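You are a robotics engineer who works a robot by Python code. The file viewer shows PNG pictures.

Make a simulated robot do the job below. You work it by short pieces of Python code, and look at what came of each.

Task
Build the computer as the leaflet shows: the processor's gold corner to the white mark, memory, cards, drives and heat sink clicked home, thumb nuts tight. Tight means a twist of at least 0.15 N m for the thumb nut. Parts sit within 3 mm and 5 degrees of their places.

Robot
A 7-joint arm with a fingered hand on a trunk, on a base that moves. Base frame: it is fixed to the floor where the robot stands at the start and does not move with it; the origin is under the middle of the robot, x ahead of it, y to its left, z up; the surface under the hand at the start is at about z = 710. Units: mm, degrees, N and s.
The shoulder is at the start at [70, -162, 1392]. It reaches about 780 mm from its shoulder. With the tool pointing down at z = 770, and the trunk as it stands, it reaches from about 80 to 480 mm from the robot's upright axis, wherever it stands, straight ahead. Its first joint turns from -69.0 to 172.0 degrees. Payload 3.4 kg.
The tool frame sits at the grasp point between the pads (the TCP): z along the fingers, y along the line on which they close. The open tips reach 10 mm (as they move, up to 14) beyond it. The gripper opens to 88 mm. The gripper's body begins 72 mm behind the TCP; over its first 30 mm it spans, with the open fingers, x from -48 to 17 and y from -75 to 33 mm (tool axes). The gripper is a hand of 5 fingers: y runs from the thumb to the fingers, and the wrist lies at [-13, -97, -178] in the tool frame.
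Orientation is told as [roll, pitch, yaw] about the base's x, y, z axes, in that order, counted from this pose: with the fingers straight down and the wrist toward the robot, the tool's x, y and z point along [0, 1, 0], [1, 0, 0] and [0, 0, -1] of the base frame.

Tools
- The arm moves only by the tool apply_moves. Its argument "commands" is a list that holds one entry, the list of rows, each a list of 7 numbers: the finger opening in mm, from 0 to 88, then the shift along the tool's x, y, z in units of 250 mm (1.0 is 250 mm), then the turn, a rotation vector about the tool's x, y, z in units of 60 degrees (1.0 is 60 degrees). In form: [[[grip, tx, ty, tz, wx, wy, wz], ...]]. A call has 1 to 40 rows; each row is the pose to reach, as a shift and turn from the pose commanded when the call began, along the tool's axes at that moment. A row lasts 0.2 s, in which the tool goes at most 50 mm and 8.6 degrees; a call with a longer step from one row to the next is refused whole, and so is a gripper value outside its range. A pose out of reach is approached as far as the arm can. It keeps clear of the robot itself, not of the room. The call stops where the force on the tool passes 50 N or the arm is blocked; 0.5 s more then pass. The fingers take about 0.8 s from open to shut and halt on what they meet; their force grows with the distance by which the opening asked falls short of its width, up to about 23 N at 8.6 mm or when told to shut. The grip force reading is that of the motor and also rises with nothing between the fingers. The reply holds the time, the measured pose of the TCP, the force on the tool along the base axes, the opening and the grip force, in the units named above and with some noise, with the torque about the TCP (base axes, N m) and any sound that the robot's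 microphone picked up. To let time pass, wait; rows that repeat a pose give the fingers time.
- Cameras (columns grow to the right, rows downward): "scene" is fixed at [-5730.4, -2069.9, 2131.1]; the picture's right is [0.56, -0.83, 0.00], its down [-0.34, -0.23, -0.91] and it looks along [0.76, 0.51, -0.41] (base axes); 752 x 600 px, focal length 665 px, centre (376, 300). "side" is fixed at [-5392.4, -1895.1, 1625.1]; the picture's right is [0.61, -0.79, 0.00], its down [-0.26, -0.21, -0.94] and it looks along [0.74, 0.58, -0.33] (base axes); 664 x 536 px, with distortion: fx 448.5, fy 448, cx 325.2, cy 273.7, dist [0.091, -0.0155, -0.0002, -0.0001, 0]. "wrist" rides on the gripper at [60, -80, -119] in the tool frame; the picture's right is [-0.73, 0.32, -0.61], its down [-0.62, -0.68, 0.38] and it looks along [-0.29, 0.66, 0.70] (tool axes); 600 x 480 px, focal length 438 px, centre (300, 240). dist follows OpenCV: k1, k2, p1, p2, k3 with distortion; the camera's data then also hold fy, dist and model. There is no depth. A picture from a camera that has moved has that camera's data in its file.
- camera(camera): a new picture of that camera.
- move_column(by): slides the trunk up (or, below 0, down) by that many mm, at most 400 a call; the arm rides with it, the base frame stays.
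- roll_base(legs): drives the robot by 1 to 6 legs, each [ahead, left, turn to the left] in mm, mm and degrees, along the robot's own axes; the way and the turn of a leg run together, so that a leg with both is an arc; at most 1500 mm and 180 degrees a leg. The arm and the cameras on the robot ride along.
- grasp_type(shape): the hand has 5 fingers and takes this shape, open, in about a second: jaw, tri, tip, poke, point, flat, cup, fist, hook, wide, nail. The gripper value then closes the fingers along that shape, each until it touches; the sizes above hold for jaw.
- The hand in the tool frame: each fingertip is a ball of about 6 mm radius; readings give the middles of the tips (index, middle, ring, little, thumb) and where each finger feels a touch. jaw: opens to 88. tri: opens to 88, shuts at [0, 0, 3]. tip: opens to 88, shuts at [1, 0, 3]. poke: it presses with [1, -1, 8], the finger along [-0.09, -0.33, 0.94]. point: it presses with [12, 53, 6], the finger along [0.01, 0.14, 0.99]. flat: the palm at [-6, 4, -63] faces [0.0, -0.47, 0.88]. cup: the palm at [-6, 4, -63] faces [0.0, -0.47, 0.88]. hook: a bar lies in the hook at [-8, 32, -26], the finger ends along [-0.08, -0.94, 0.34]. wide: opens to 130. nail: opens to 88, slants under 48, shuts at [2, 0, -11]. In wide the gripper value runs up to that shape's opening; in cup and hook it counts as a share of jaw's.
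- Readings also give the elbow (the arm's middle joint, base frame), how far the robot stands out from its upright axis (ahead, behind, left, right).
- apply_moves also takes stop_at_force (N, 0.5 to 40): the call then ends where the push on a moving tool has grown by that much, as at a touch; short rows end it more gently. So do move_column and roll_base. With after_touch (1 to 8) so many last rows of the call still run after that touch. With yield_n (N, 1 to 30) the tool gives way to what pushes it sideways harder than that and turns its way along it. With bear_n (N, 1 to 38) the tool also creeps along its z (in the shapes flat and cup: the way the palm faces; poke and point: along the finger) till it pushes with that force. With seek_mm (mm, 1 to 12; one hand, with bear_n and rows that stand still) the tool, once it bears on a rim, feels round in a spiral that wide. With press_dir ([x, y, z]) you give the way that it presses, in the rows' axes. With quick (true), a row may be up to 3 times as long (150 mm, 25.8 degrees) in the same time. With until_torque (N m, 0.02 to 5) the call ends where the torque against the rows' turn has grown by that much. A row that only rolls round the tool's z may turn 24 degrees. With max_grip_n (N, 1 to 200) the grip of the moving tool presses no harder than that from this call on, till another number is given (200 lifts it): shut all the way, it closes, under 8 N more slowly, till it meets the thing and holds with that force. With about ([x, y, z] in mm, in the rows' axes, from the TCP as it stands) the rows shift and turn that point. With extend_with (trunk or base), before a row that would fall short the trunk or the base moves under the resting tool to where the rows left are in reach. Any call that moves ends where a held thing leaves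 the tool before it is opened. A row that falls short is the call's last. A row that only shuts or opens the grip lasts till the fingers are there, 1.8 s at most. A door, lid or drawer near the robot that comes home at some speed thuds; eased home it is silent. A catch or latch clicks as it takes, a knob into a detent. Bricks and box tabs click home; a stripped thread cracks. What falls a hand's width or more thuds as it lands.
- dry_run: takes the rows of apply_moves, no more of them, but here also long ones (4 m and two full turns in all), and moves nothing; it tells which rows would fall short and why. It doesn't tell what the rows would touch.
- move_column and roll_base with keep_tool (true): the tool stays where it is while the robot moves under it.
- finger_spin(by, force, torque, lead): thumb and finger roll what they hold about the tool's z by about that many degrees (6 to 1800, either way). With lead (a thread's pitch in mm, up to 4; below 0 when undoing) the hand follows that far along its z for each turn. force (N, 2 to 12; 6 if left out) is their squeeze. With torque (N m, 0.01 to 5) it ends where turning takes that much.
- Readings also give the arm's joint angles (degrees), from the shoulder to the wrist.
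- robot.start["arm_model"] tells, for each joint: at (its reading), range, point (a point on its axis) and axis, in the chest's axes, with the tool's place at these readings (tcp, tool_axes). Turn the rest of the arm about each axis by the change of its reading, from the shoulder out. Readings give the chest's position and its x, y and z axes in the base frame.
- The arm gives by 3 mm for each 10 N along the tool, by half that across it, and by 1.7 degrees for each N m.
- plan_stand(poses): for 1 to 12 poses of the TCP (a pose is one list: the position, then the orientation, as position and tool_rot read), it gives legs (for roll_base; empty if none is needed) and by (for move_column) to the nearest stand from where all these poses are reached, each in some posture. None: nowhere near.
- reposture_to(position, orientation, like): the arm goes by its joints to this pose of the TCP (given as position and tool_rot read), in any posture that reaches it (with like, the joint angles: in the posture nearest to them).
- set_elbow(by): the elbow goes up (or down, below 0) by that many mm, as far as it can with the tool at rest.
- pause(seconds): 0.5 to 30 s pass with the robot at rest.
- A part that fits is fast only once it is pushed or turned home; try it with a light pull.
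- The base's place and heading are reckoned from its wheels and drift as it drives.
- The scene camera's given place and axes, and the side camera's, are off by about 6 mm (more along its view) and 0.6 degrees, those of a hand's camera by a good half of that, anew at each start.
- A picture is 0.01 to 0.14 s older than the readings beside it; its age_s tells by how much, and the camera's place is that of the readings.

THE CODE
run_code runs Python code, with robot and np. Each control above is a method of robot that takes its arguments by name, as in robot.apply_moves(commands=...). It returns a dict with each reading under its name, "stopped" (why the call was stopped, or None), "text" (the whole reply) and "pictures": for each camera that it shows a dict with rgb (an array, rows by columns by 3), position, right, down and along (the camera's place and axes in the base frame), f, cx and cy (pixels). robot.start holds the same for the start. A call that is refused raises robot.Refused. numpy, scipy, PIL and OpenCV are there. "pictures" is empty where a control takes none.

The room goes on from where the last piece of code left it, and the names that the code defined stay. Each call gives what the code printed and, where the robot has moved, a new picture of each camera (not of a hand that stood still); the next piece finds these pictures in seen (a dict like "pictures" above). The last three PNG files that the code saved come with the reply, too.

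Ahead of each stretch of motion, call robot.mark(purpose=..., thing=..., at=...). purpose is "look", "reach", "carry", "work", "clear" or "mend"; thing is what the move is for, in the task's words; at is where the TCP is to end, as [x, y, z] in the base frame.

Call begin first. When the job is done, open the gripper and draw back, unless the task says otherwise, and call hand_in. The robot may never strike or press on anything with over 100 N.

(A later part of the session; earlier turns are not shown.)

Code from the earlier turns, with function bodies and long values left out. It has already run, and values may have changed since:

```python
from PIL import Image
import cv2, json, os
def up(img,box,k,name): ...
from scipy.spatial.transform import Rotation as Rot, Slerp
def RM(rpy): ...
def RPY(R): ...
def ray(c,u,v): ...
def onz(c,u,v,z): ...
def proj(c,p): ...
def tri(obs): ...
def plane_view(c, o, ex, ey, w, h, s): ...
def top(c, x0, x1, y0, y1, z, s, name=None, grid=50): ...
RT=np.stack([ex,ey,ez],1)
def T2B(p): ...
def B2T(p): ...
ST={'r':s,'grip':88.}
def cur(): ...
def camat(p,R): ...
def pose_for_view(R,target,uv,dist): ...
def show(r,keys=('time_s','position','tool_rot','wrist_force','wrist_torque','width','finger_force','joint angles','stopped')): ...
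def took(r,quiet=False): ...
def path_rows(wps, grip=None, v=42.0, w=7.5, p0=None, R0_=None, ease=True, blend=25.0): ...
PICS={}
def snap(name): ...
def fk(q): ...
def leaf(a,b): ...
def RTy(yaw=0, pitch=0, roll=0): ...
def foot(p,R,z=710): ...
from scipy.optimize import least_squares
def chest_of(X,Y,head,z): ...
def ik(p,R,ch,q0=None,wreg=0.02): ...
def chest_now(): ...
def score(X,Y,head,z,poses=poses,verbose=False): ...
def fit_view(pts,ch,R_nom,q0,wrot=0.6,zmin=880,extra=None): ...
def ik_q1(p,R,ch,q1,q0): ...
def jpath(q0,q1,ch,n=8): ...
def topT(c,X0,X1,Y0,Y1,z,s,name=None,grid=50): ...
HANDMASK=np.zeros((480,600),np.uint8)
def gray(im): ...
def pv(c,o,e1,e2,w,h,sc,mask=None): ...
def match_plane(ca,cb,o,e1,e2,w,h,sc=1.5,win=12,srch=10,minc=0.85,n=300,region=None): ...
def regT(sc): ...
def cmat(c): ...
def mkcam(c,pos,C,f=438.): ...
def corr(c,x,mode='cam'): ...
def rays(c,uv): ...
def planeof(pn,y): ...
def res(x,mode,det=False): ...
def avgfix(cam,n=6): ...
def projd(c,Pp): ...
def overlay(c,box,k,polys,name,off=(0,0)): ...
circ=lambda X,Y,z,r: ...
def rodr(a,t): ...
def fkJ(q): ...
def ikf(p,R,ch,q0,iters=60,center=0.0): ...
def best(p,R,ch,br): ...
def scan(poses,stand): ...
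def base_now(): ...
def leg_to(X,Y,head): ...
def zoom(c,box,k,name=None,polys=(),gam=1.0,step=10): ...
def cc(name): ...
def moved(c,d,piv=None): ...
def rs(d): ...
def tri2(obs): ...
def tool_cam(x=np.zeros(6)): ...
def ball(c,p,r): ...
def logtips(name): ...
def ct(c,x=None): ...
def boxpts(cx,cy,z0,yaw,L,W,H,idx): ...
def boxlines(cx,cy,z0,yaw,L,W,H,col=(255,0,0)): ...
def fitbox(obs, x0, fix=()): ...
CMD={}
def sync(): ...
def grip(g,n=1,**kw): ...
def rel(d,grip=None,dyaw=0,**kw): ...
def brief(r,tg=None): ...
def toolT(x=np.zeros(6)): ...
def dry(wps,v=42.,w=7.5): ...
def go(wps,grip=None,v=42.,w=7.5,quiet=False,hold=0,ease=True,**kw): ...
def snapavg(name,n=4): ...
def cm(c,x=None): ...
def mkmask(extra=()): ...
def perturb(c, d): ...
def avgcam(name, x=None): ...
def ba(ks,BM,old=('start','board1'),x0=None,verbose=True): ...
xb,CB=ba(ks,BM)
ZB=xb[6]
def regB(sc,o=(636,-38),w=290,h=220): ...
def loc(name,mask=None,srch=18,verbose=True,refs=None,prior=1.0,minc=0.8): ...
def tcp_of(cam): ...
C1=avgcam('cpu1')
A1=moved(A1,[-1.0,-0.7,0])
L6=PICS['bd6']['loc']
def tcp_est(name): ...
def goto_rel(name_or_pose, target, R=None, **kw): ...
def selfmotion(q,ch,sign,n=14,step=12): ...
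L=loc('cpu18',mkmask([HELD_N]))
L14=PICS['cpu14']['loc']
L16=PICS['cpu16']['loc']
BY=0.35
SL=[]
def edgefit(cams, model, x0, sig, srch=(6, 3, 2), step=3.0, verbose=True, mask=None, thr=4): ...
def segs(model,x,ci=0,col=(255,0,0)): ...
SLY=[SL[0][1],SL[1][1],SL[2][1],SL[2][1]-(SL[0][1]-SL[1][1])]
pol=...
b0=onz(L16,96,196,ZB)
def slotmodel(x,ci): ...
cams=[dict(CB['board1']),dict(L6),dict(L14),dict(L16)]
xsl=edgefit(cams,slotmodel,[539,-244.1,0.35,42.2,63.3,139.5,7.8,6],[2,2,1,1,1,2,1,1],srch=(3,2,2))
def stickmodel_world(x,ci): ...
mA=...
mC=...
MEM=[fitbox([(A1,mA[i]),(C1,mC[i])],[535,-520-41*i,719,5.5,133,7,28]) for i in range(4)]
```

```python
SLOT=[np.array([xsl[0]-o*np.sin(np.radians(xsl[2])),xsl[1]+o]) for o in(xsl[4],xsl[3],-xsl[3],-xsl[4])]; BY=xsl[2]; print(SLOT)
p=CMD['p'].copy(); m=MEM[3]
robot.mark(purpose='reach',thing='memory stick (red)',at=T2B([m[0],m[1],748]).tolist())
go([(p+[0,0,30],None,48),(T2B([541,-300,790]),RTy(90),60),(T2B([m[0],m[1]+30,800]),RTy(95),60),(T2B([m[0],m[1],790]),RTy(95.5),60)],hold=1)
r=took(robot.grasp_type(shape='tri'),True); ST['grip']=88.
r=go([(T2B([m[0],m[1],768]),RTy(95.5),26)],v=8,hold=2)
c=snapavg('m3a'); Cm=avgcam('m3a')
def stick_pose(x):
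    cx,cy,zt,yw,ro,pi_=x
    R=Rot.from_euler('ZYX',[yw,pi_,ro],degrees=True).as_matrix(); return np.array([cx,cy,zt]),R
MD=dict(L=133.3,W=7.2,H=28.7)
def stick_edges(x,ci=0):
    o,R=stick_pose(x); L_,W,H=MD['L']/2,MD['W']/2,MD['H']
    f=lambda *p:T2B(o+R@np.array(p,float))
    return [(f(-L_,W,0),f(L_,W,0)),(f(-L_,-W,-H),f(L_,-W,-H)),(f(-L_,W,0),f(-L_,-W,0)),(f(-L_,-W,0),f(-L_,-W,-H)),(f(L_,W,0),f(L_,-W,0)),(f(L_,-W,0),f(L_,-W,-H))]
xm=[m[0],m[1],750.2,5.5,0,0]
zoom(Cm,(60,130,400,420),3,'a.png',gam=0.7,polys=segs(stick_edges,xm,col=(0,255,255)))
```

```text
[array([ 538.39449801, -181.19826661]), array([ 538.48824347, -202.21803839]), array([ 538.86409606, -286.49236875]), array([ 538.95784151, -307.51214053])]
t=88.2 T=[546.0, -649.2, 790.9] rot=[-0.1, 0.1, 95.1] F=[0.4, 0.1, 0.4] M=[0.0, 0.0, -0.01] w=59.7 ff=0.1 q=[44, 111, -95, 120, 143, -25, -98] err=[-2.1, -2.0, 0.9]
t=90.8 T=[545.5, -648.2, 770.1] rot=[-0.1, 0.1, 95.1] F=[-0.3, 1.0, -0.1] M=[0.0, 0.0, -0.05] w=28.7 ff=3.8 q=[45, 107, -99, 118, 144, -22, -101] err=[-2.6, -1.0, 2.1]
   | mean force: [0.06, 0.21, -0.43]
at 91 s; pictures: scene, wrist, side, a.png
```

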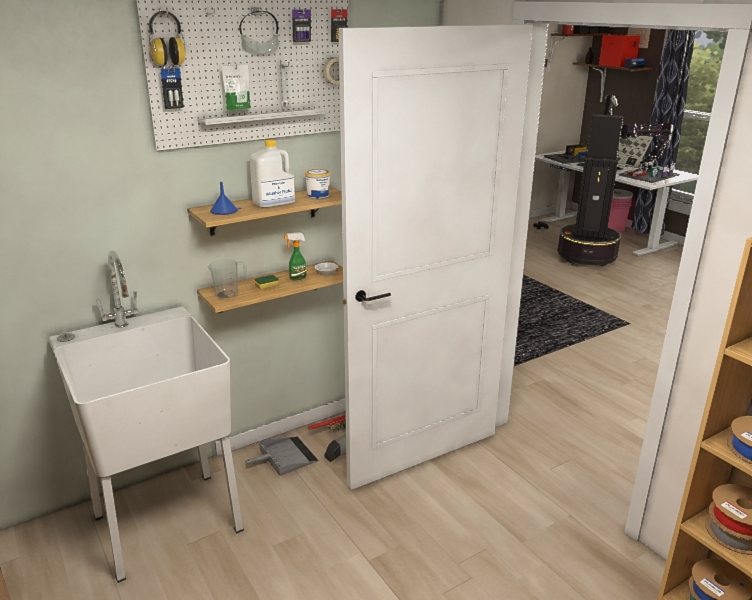

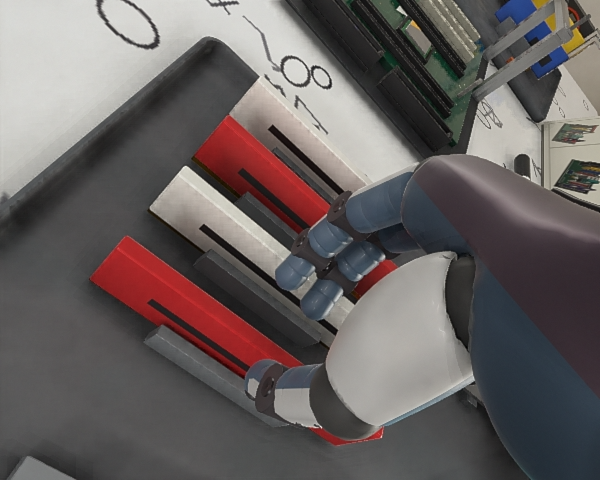

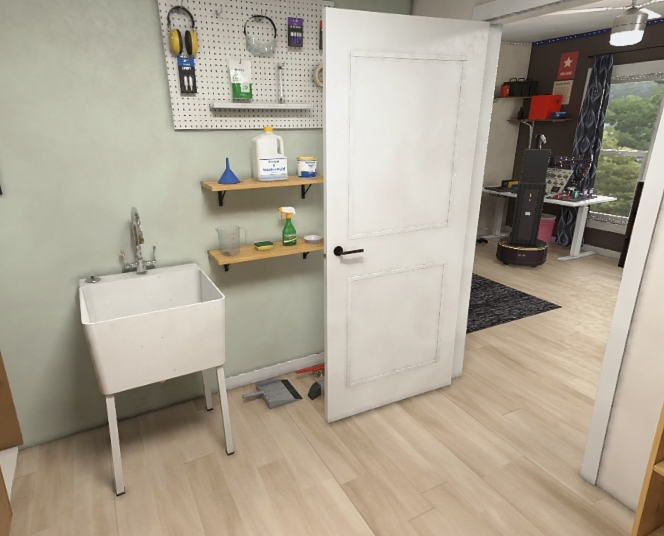

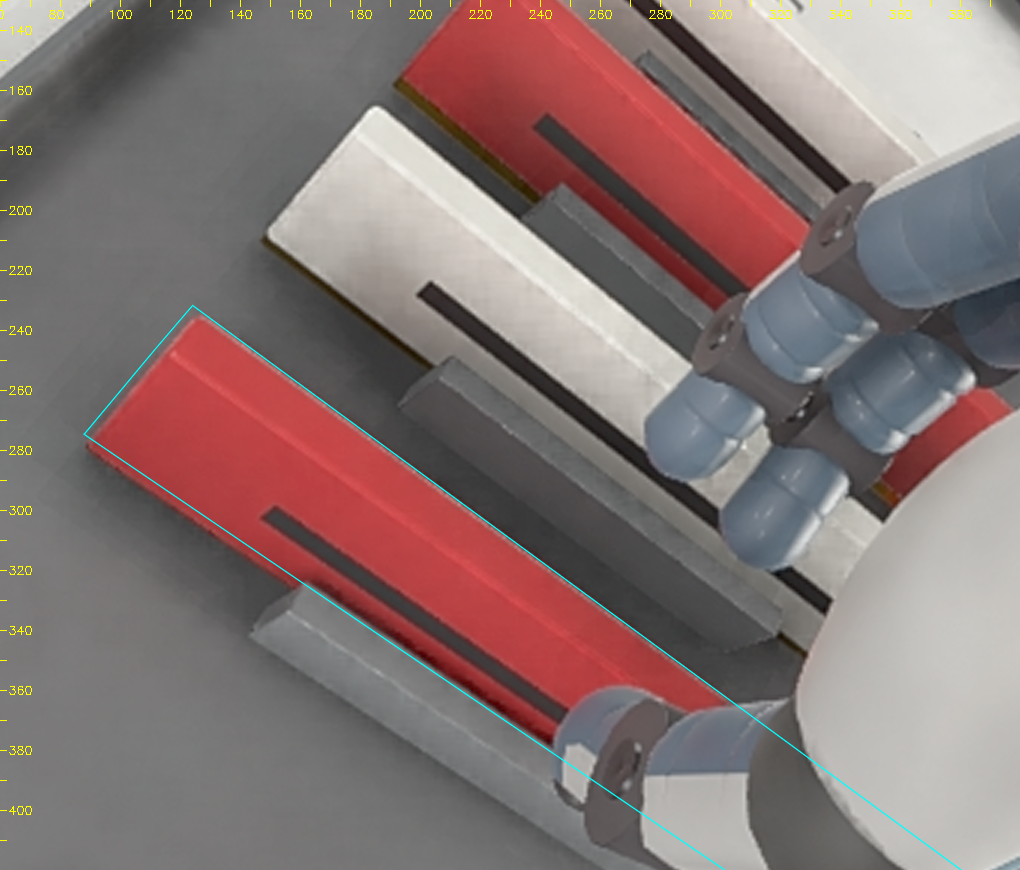

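```python
def polymask(pl):
    m=np.full((480,600),255,np.uint8); cv2.fillPoly(m,[np.array(pl,np.int32)],0); return m
TRI_N=[(600,170),(470,148),(425,148),(400,165),(345,183),(290,232),(262,275),(258,305),(275,325),(255,335),(240,365),(238,395),(258,418),(310,432),(335,444),(365,444),(385,425),(470,390),(530,480),(600,480)]
EM=polymask(TRI_N); Cm['emask']=EM
xm=edgefit([Cm],stick_edges,xm,[3,3,1.0,1.5,1.5,0.3],srch=(7,3,2))
zoom(Cm,(70,200,410,470),3,'a.png',gam=0.7,polys=segs(stick_edges,xm,col=(0,255,255)))
print(B2T(tcp_est('m3a')[0]))
goto_rel('m3a',[xm[0],xm[1],xm[2]-2.2],RTy(90+xm[3]),grip=22,v=10,stop_at_force=3,hold=1)
c=snapavg('m3b'); Cb=avgcam('m3b'); Cb['emask']=EM
xm2=edgefit([Cb],stick_edges,xm,[3,3,1.0,1.5,1.5,0.3],srch=(7,3,2)); print(B2T(tcp_est('m3b')[0]))
zoom(Cb,(100,150,440,440),3,'b.png',gam=0.7,polys=segs(stick_edges,xm2,col=(0,255,255)))
```

```text
edgefit [ 548.93 -646.73  749.54    5.63    0.97   -0.06] n 103 med 0.02
[ 546.56084646 -647.23423687  770.22057849]
t=92.2 T=[548.3, -647.1, 746.5] rot=[-0.1, 0.1, 95.6] F=[0.1, -1.3, -0.5] M=[0.01, 0.04, 0.01] w=21.7 ff=0.2 q=[48, 103, -104, 114, 147, -21, -105] err=[-2.2, -0.4, 1.4]
edgefit [ 548.34 -646.86  749.97    5.56    2.45   -0.02] n 111 med 0.02
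[ 548.78242603 -646.15038798  746.77687511]
at 92 s; pictures: scene, wrist, side, a.png, b.png
```

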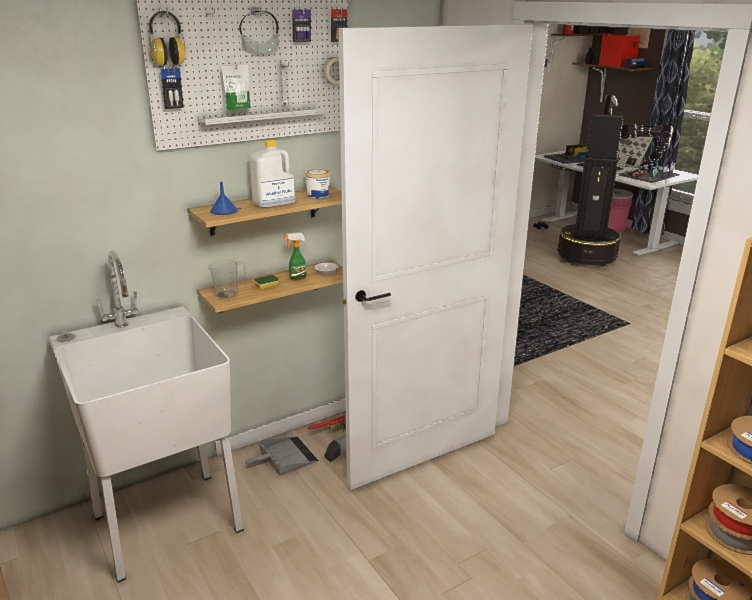

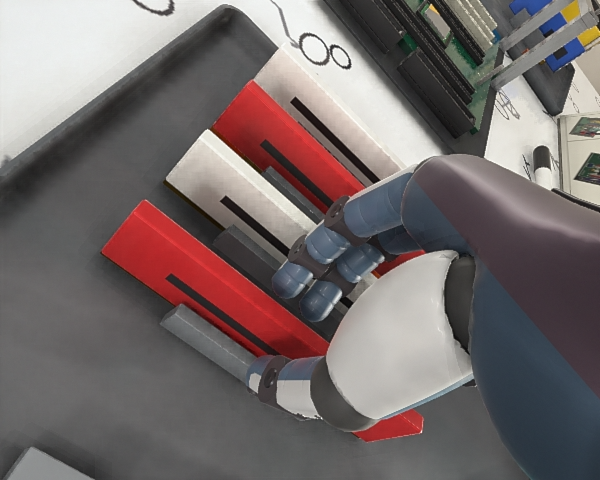

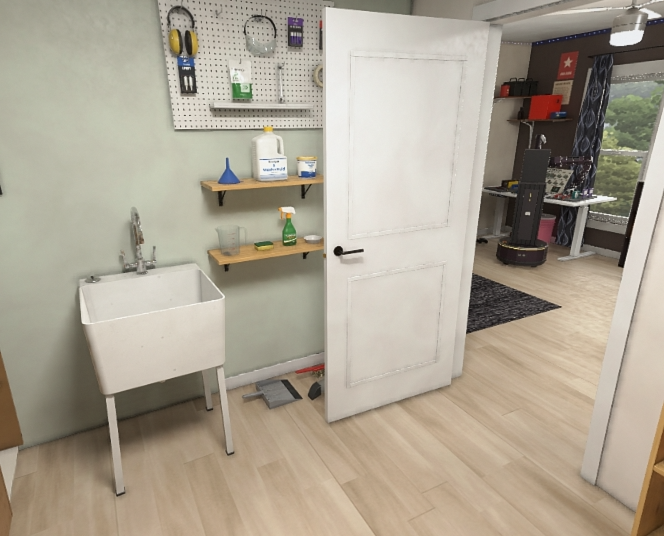

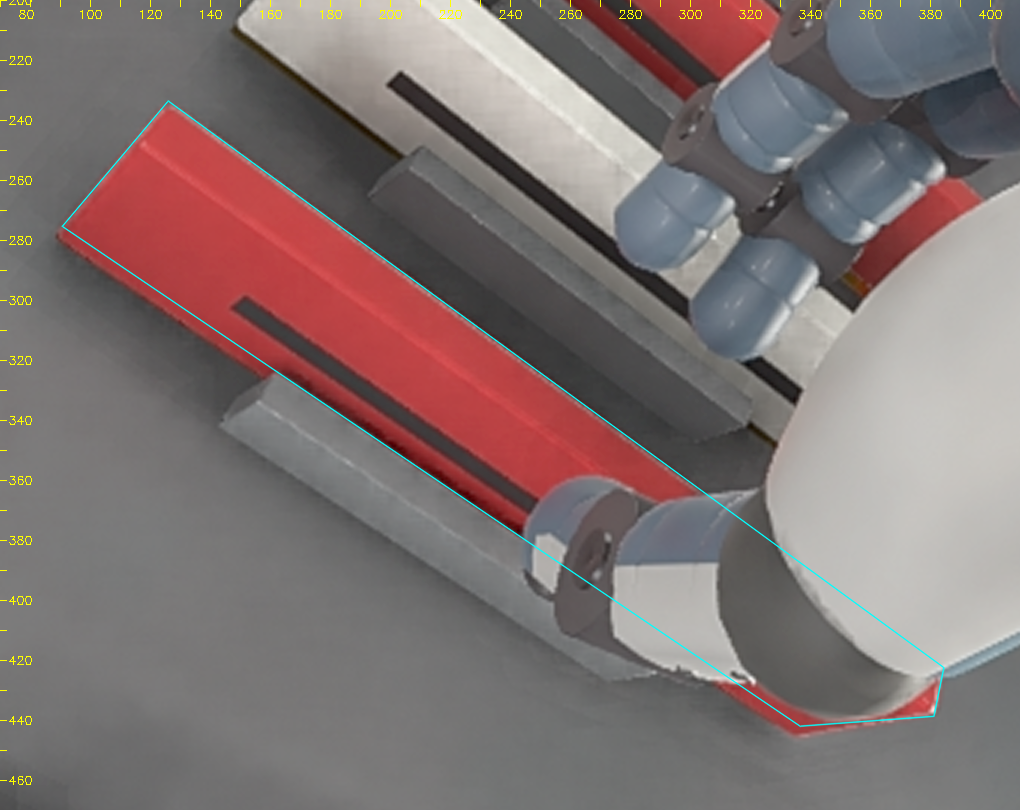

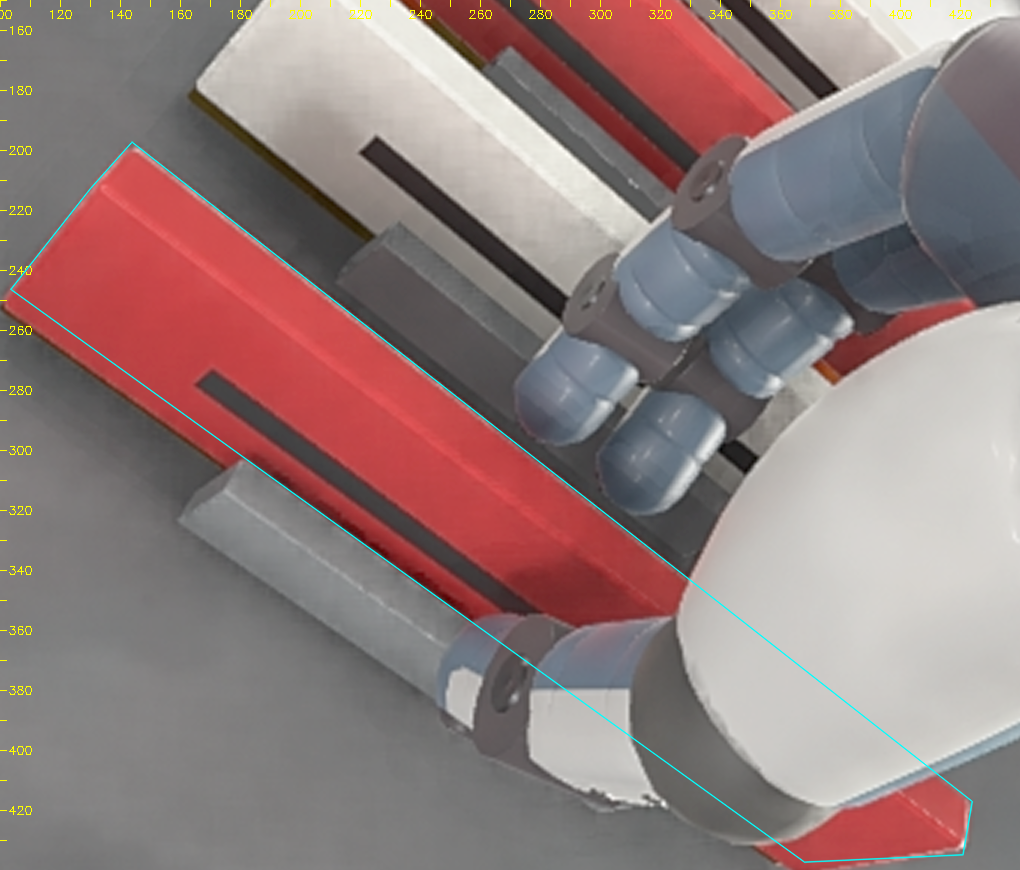

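```python
r=grip(0,n=2,max_grip_n=20); print(r['fingertips'])
c=snapavg('m3c')
p=CMD['p'].copy()
robot.mark(purpose='carry',thing='memory stick (red)',at=T2B([*SLOT[0],758]).tolist())
go([(p+[0,0,20],None)],v=14,quiet=True)
r=go([(p+[0,0,50],None),(T2B([546,-600,812]),RTy(95)),(T2B([539,-230,815]),RTy(90.3)),(T2B([538.5,-181.2,800]),RTy(90.3)),(T2B([538.5,-181.2,785]),RTy(90.3))],v=36,hold=2); print(r['fingertips'])
c=snapavg('m3d'); HELD_M=[(90,255),(140,185),(290,285),(290,225),(335,185),(400,165),(450,300),(440,450),(350,455),(235,400),(235,365)]
L=loc('m3d',mkmask([HELD_M]))
zoom(L,(80,170,440,460),3,'a.png',gam=0.6)
zoom(PICS['m3c'],(80,170,440,460),3,'b.png',gam=0.6)
```

```text
t=93.7 T=[547.9, -647.6, 746.6] rot=[-0.1, 0.1, 95.7] F=[-0.6, -0.7, 0.1] M=[-0.02, 0.02, 0.04] w=0.6 ff=19.5 q=[48, 103, -104, 114, 147, -21, -105]
   | mean force: [0.09, 0.02, 0.25]
   | touch: [[5.9, 4.3, 2.9], [-10.6, 4.5, 3.0], -, -, [-1.5, -3.1, 3.0]]
[[5.5, 6.3, 2.9], [-8.9, 6.6, 3.4], [-21.3, -5.5, -49.7], [-29.4, -5.5, -55.6], [-1.1, -7.5, 2.4]]
t=99.0 T=[540.1, -183.1, 787.6] rot=[0.1, 0.1, 90.2] F=[-0.8, 0.5, 0.0] M=[-0.0, 0.03, -0.02] w=0.3 ff=19.7 q=[47, 26, -57, 94, 50, -64, 3] err=[1.6, -1.9, 2.6]
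   | mean force: [-0.07, -0.24, -0.18]
   | touch: [[6.4, 2.3, 3.1], [-6.8, 3.0, 3.0], -, -, [-0.7, -4.0, 3.1]]
[[6.8, 6.9, 3.0], [-6.9, 5.8, 2.8], [-20.8, -3.7, -55.1], [-30.7, -4.4, -58.6], [0.2, -7.2, 2.6]]
loc m3d n 285 / 285 d [ 0.19  0.2  -0.36  0.03 -0.04 -0.  ] res 0.1
at 99 s; pictures: scene, wrist, side, a.png, b.png
```

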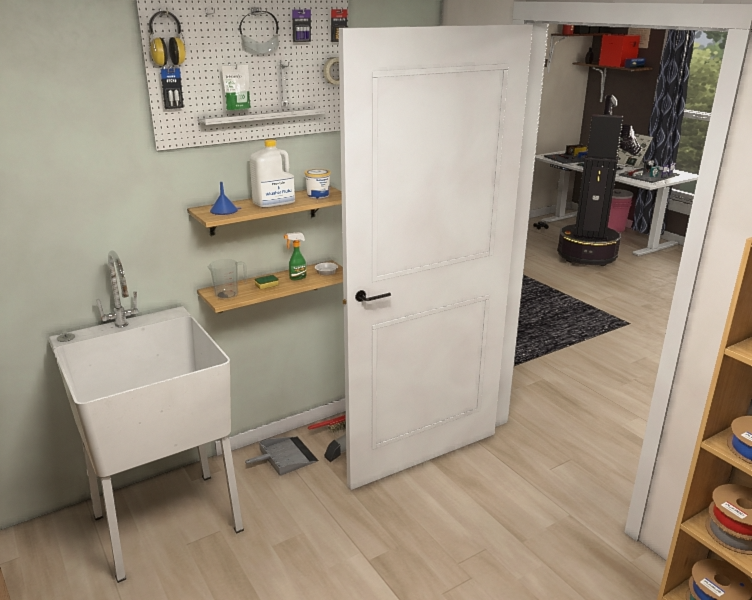

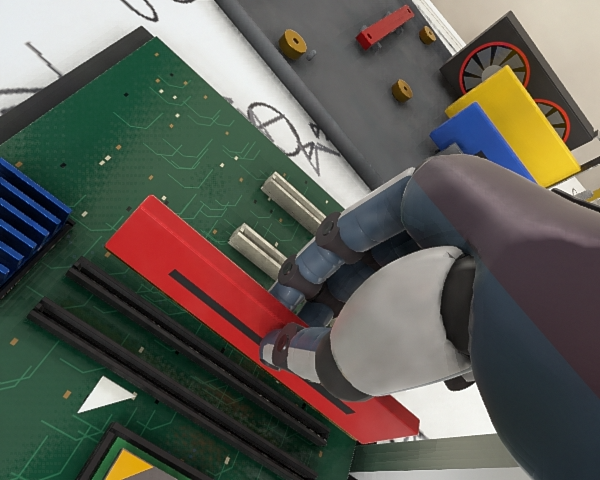

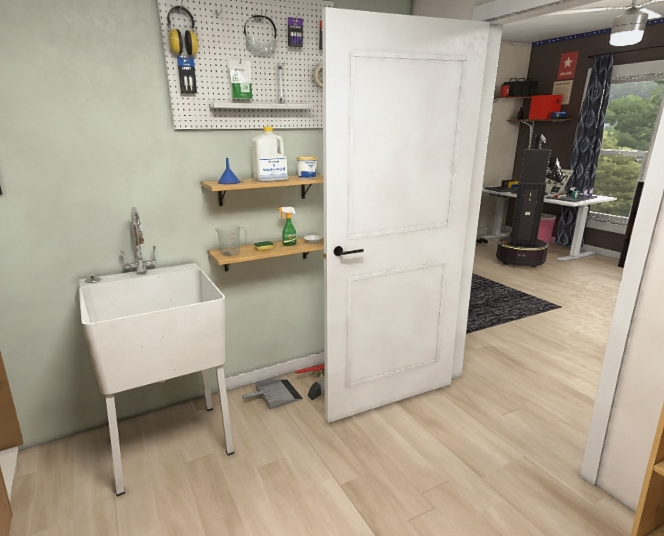

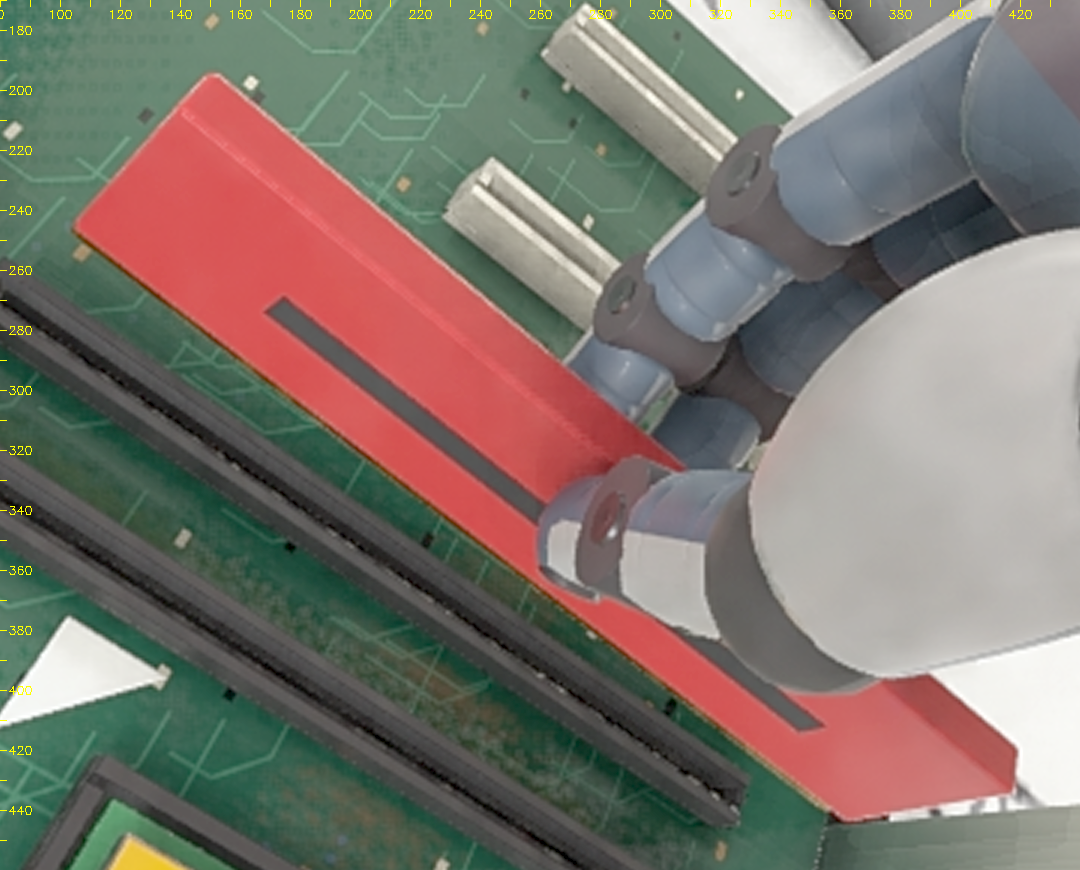

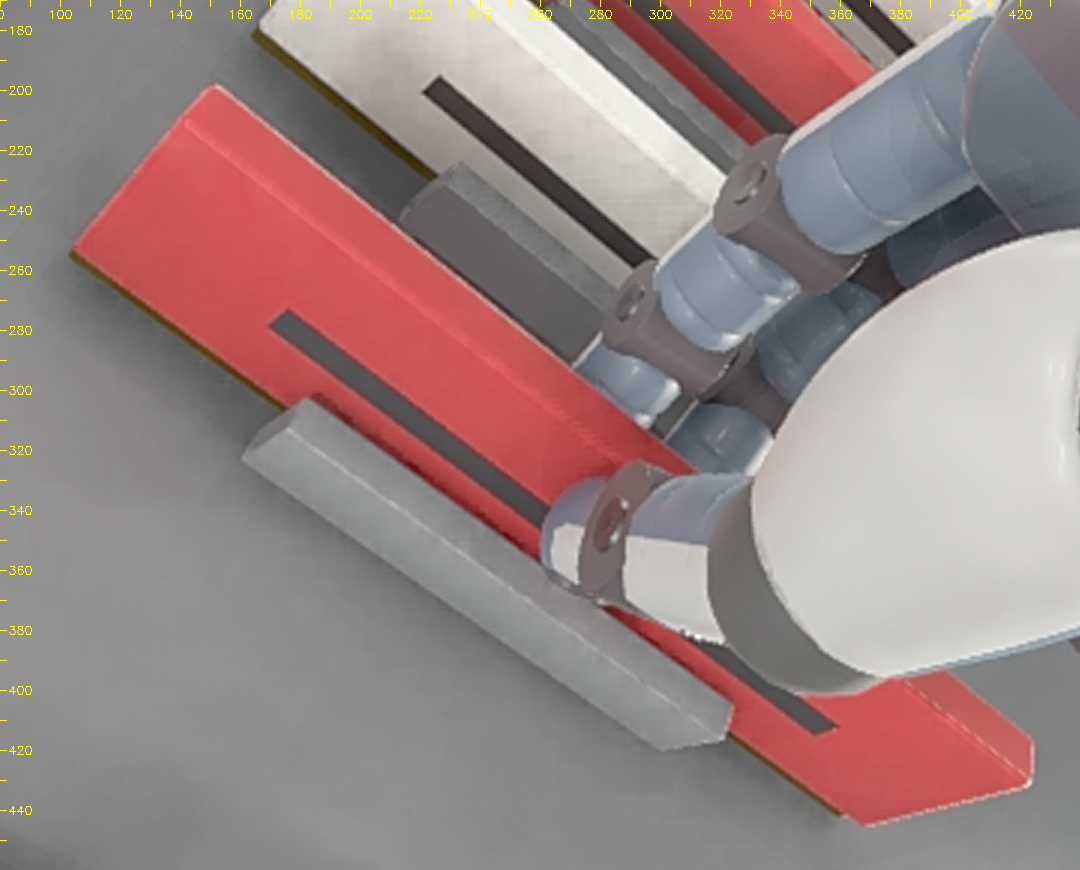

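```python
TRI_C=[(600,170),(470,148),(425,148),(400,165),(340,200),(315,215),(278,262),(262,290),(310,322),(270,325),(255,345),(258,372),(310,390),(335,405),(370,406),(395,398),(445,390),(470,395),(530,480),(600,480)]
EMC=polymask(TRI_C)
def stick_edges(x,ci=0):
    o,R=stick_pose(x[:6]); L_,W=MD['L']/2,MD['W']/2; H=x[6] if len(x)>6 else MD['H']
    f=lambda *p:T2B(o+R@np.array(p,float))
    return [(f(-L_+2,W,0),f(L_-2,W,0)),(f(-L_+2,-W,-H),f(L_-2,-W,-H)),(f(-L_,W-1,0),f(-L_,-W+1,0)),(f(-L_,-W,-1),f(-L_,-W,-H+1)),(f(L_,W-1,0),f(L_,-W+1,0)),(f(L_,-W,-1),f(L_,-W,-H+1))]
def stick_pts(x,idx):
    o,R=stick_pose(x[:6]); return np.array([T2B(o+R@np.array([i*MD['L']/2,j*MD['W']/2,-k*x[6]])) for i,j,k in idx])
def fitpts(c,fun,obs,x0,sig):
    x0=np.array(x0,float);sig=np.array(sig,float)
    o=least_squares(lambda x:np.r_[(proj(c,fun(x,list(obs)))-np.array(list(obs.values()))).ravel()/0.6,(x-x0)/sig],x0); print('pts',o.x.round(2),(o.fun[:2*len(obs)]*0.6).round(1)); return o.x
L['emask']=EMC
x=fitpts(L,stick_pts,{(-1,1,0):(151.5,193),(-1,-1,1):(104.3,245.7),(1,1,0):(419.5,419.5),(1,-1,0):(417.5,433.7),(1,-1,1):(360.5,444.3)},[539,-183,791,0,0,0,30],[9,9,9,5,5,5,3])
xs0=edgefit([L],stick_edges,x,[5,5,5,3,5,3,3],srch=(3,2,2))
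def bottom_ends(x,dz=5.0):
    o,R=stick_pose(x[:6]); H=(x[6] if len(x)>6 else MD['H'])+dz
    return o+R@np.array([-66,0,-H]),o+R@np.array([66,0,-H])
print(np.round(bottom_ends(xs0),2))
Cc=avgcam('m3c'); m_=EMC.copy(); cv2.fillPoly(m_,[np.array([(155,320),(180,295),(330,400),(325,425),(295,425)],np.int32)],0); Cc['emask']=m_
x=fitpts(Cc,stick_pts,{(-1,1,0):(152.3,197.6),(-1,-1,1):(104.3,252.3),(1,1,0):(424.7,416),(1,-1,0):(424,431.7),(1,-1,1):(368,445.5)},[548,-647,750,5.5,0,0,30],[9,9,9,5,5,5,3])
xc=edgefit([Cc],stick_edges,x,[5,5,5,3,5,3,3],srch=(3,2,2))
zoom(L,(80,170,440,460),3,'a.png',gam=0.6,polys=segs(stick_edges,xs0,col=(0,255,255)))
```

```text
pts [ 540.85 -180.02  788.89   -1.67   -3.14    0.57   30.24] [ 0.  -0.5  0.1  0.6 -0.2 -1.4 -0.3  1.6  0.3 -0.3]
edgefit [ 540.68 -180.2   788.98   -1.18   -4.62    1.41   28.53] n 196 med 0.05
[[ 473.84 -181.53  757.2 ]
 [ 605.77 -184.25  753.94]]
pts [ 549.57 -644.9   749.43    5.18   -6.29    0.1    29.2 ] [-0.  -0.6  0.1  0.6 -0.1 -0.5 -0.2  0.9  0.2 -0.3]
edgefit [ 549.15 -644.51  748.57    5.04   -7.11    0.1    29.2 ] n 134 med 0.02
at 99 s; pictures: a.png
```

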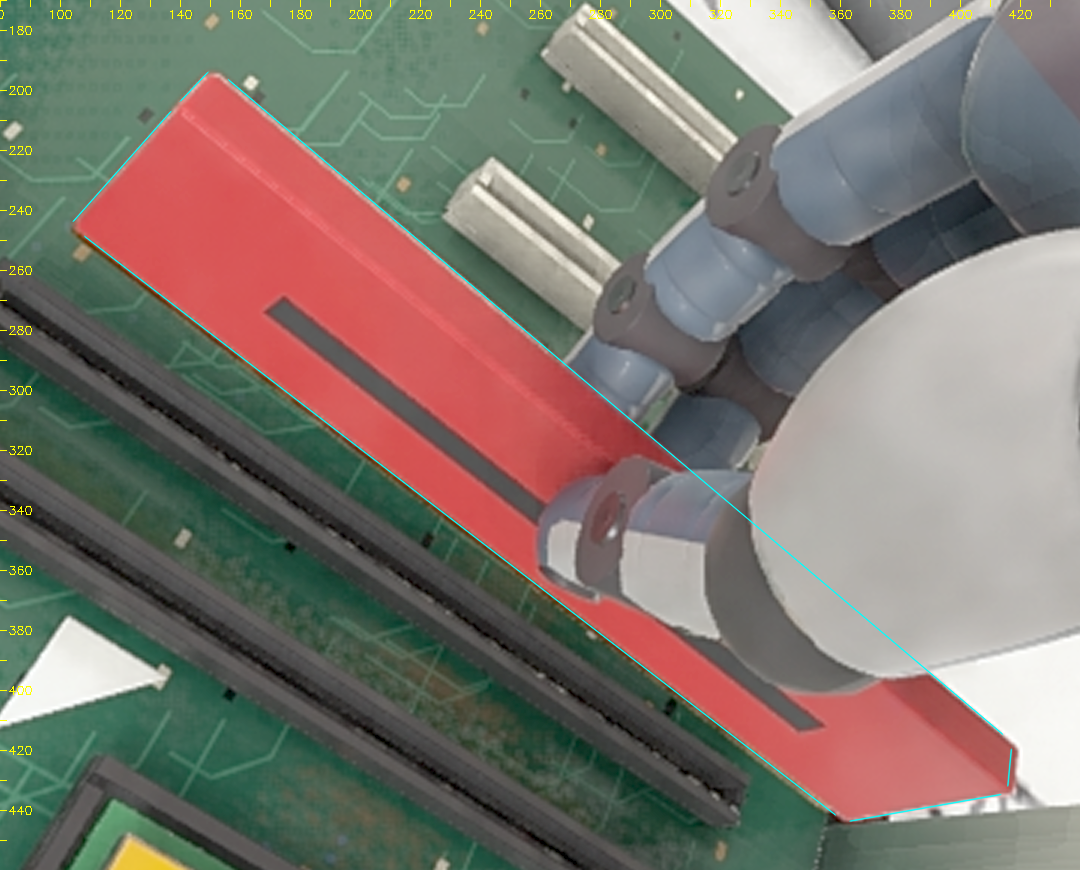

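```python
def chan(c,kind):
    im=c['rgb'].astype(np.float32); d=dict(c)
    if kind=='red': g=np.clip((im[...,0]-im[...,1])*1.0+60,0,255)
    elif kind=='white': g=im[...,2]
    elif kind=='blue': g=np.clip(im[...,2]-im[...,0]+60,0,255)
    elif kind=='yellow': g=np.clip(im[...,0]-im[...,2]+60,0,255)
    d['rgb']=np.repeat((255*(g/255.)**(1/0.6))[...,None],3,2); return d
for W in(6.6,7.0,7.4):
    MD['W']=W
    xs1=edgefit([chan(L,'red')],stick_edges,xs0,[5,5,5,3,5,3,3],srch=(3,2,2)); print(np.round(bottom_ends(xs1),2).tolist())
    edgefit([chan(Cc,'red')],stick_edges,xc,[5,5,5,3,5,3,3],srch=(3,2,2))
MD['W']=7.0
xs1=edgefit([chan(L,'red')],stick_edges,xs0,[5,5,5,3,5,3,3],srch=(3,2,2))
pl=segs(stick_edges,xs1,col=(0,255,255))+[(stick_pts(xs1,[(-1,-1,0),(1,-1,0)]),(255,255,0))]
Image.fromarray(np.hstack([zoom(L,(95,180,185,280),7,None,gam=0.6,polys=pl),zoom(L,(335,360,425,460),7,None,gam=0.6,polys=pl)])).save('a.png')
print(B2T(tcp_of(L)[0]))
```

```text
edgefit [ 540.82 -180.64  789.69   -1.08   -4.16    1.37   29.29] n 195 med 0.1
[[473.98, -181.87, 757.09], [605.92, -184.35, 753.92]]
edgefit [ 549.27 -644.98  749.29    4.94   -6.69   -0.13   29.65] n 137 med 0.04
edgefit [ 540.84 -180.43  789.15   -1.04   -4.52    1.45   28.57] n 195 med 0.17
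[[473.98, -181.86, 757.36], [605.92, -184.26, 754.02]]
edgefit [ 549.25 -644.81  748.83    4.9    -6.66   -0.19   29.3 ] n 136 med 0.05
edgefit [ 540.83 -180.18  788.57   -1.06   -4.73    1.43   28.02] n 191 med 0.05
[[473.99, -181.66, 757.32], [605.93, -184.11, 754.02]]
edgefit [ 549.25 -644.69  748.39    4.96   -6.87   -0.12   28.66] n 137 med 0.07
edgefit [ 540.84 -180.43  789.15   -1.04   -4.52    1.45   28.57] n 195 med 0.17
[ 540.78681354 -181.63022285  787.55379526]
at 99 s; pictures: a.png
```

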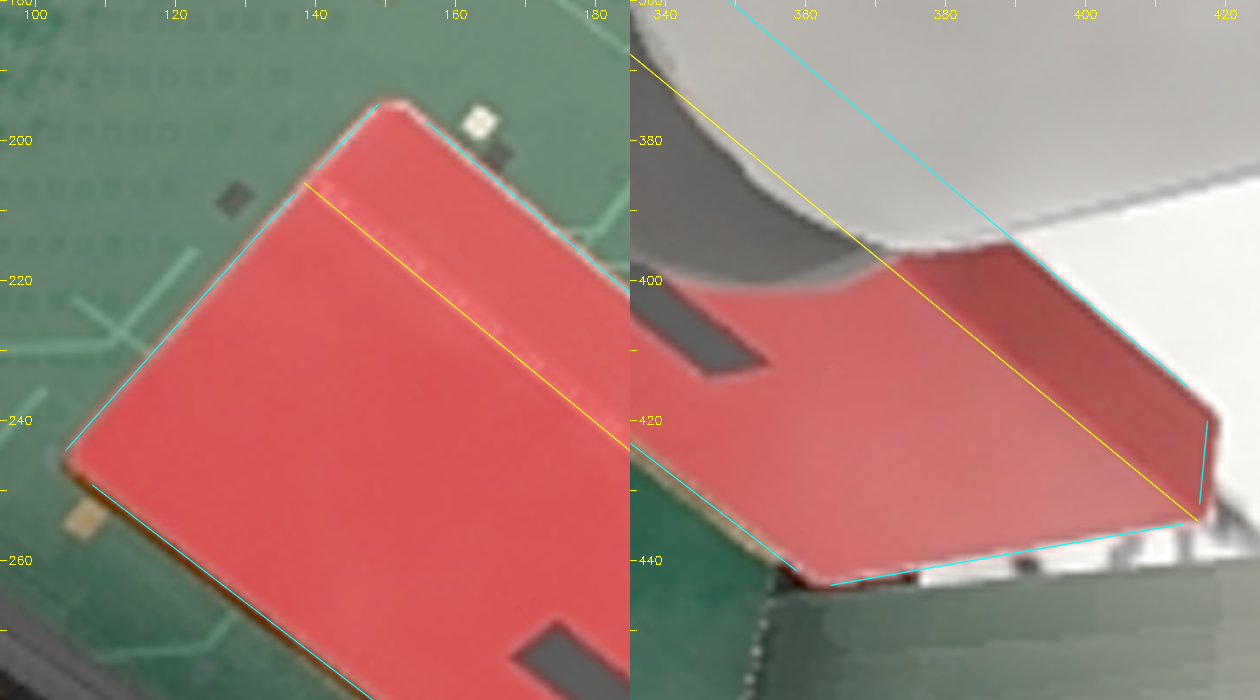

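```python
MD['W']=6.6; MD['H']=29.4
def bring(cam,pose_now,pose_to,**kw):
    (o,R),(o2,R2)=pose_now,pose_to; pa,Ra=tcp_of(cam); D=R2@R.T
    pn=T2B(o2+D@(B2T(pa)-o)); Db=RT@D@RT.T
    return go([(CMD['p']+pn-pa,Db@CMD['R'])],**kw)
def inhand(cam,pose):
    pa,Ra=tcp_of(cam); o,R=pose; return Ra.T@(T2B(o)-pa),Ra.T@RT@R
def predict(cam,ih):
    pa,Ra=tcp_of(cam); o=B2T(pa+Ra@ih[0]); R=RT.T@Ra@ih[1]; e=Rot.from_matrix(R).as_euler('ZYX',degrees=True); return np.r_[o,e[0],e[2],e[1]]
xs1=edgefit([chan(L,'red')],stick_edges,xs0[:6],[5,5,5,3,5,3],srch=(3,2,2))
IH=inhand(L,stick_pose(xs1))
bring(L,stick_pose(xs1),stick_pose([*SLOT[0],769.0,BY,0,0]),v=10,w=2,hold=1)
def look_stick(name,kind,slot,box=True):
    global IH
    c=snapavg(name); L=loc(name,mkmask([HELD_M])); L['emask']=EMC
    x=edgefit([chan(L,kind)],stick_edges,predict(L,IH),[3,3,3,2,4,2],srch=(5,3,2)); IH=inhand(L,stick_pose(x))
    e=bottom_ends(x); print('ends rel slot',[np.round([e[i][0]-slot[0]-(-66,66)[i],e[i][1]-slot[1]-(-66,66)[i]*np.sin(np.radians(BY)),e[i][2]-ZB-6],2).tolist() for i in(0,1)])
    zoom(L,(80,170,440,460),3,'a.png',gam=0.6,polys=segs(stick_edges,x,col=(0,255,255)))
    return L,x
L,x=look_stick('m3e','red',SLOT[0])
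```

```text
edgefit [ 540.83 -180.69  789.74   -1.07   -3.92    1.39] n 194 med 0.2
t=100.1 T=[534.8, -182.2, 765.5] rot=[-1.5, -3.6, 91.2] F=[0.5, 0.4, -0.8] M=[0.02, -0.0, 0.0] w=0.3 ff=19.4 q=[43, 27, -57, 95, 47, -58, 2] err=[-1.3, -0.6, 1.3]
   | touch: [[6.8, 3.4, 2.6], [-5.8, 3.0, 3.4], -, -, [0.3, -3.8, 2.6]]
loc m3e n 323 / 323 d [ 0.97  0.96  0.47 -0.15  0.03 -0.  ] res 0.1
edgefit [ 535.98 -181.28  767.99   -2.38    0.82   -0.97] n 198 med 0.03
ends rel slot [[-1.75, 3.43, 0.9], [-1.88, -2.65, 3.13]]
at 100 s; pictures: scene, wrist, side, a.png
```

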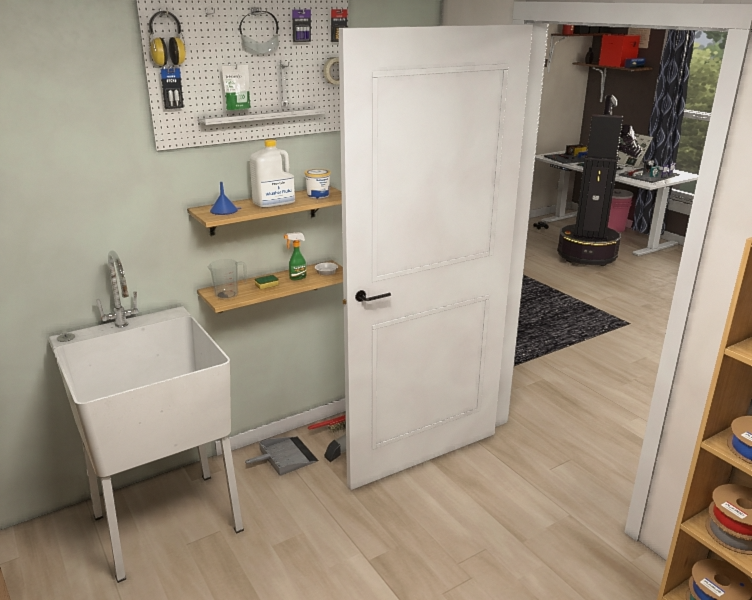

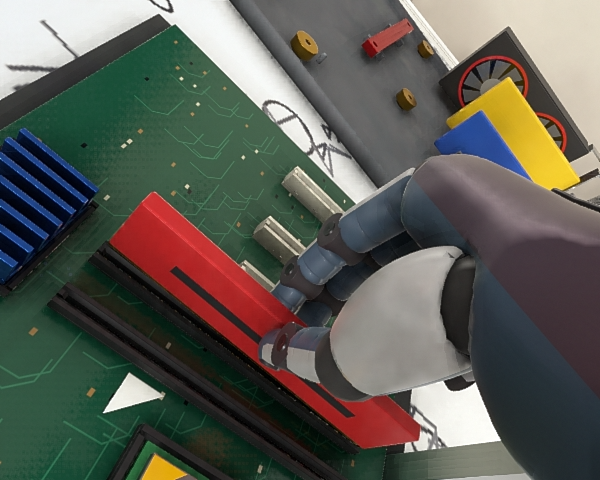

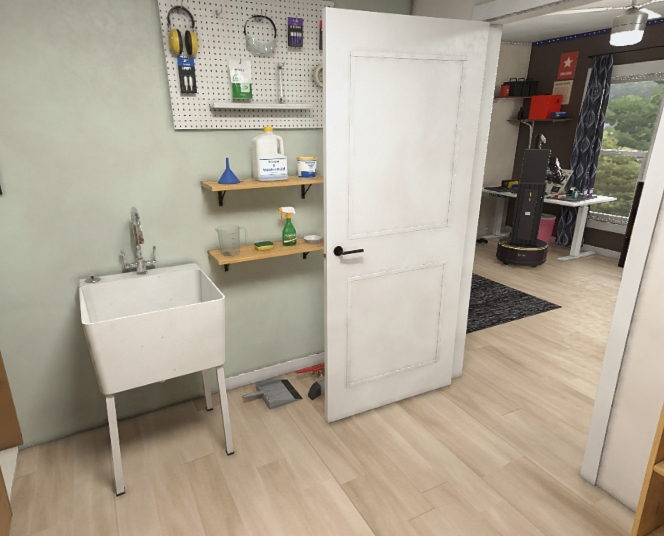

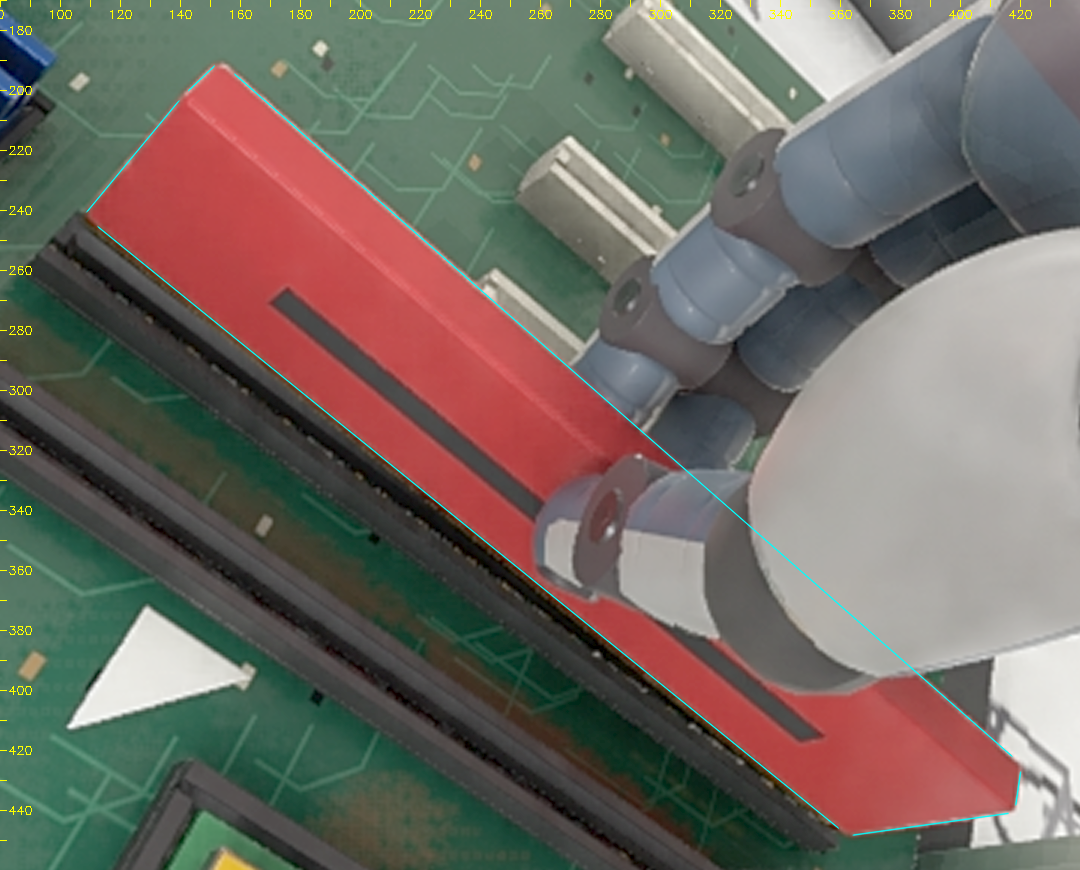

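```python
bring(L,stick_pose(x),stick_pose([*SLOT[0],768.5,BY,0,0]),v=5,w=1.5,hold=2)
L,x=look_stick('m3f','red',SLOT[0])
```

```text
t=101.2 T=[537.7, -180.7, 764.2] rot=[-0.5, -3.1, 94.0] F=[0.5, 0.6, -0.3] M=[-0.01, -0.02, 0.03] w=0.3 ff=20.0 q=[44, 27, -58, 92, 52, -58, -3] err=[-0.9, 0.8, -0.5]
   | mean force: [0.02, 0.01, -0.2]
   | touch: [[6.9, 4.1, 2.6], [-5.8, 3.7, 2.7], -, -, [-0.4, -4.0, 2.8]]
loc m3f n 315 / 315 d [-0.42 -0.22  1.35 -0.11  0.02 -0.02] res 0.09
edgefit [ 538.19 -180.16  768.2     0.49    0.39   -0.03] n 199 med 0.02
ends rel slot [[-0.19, 1.0, 2.18], [-0.19, 1.55, 2.24]]
at 101 s; pictures: scene, wrist, side, a.png
```

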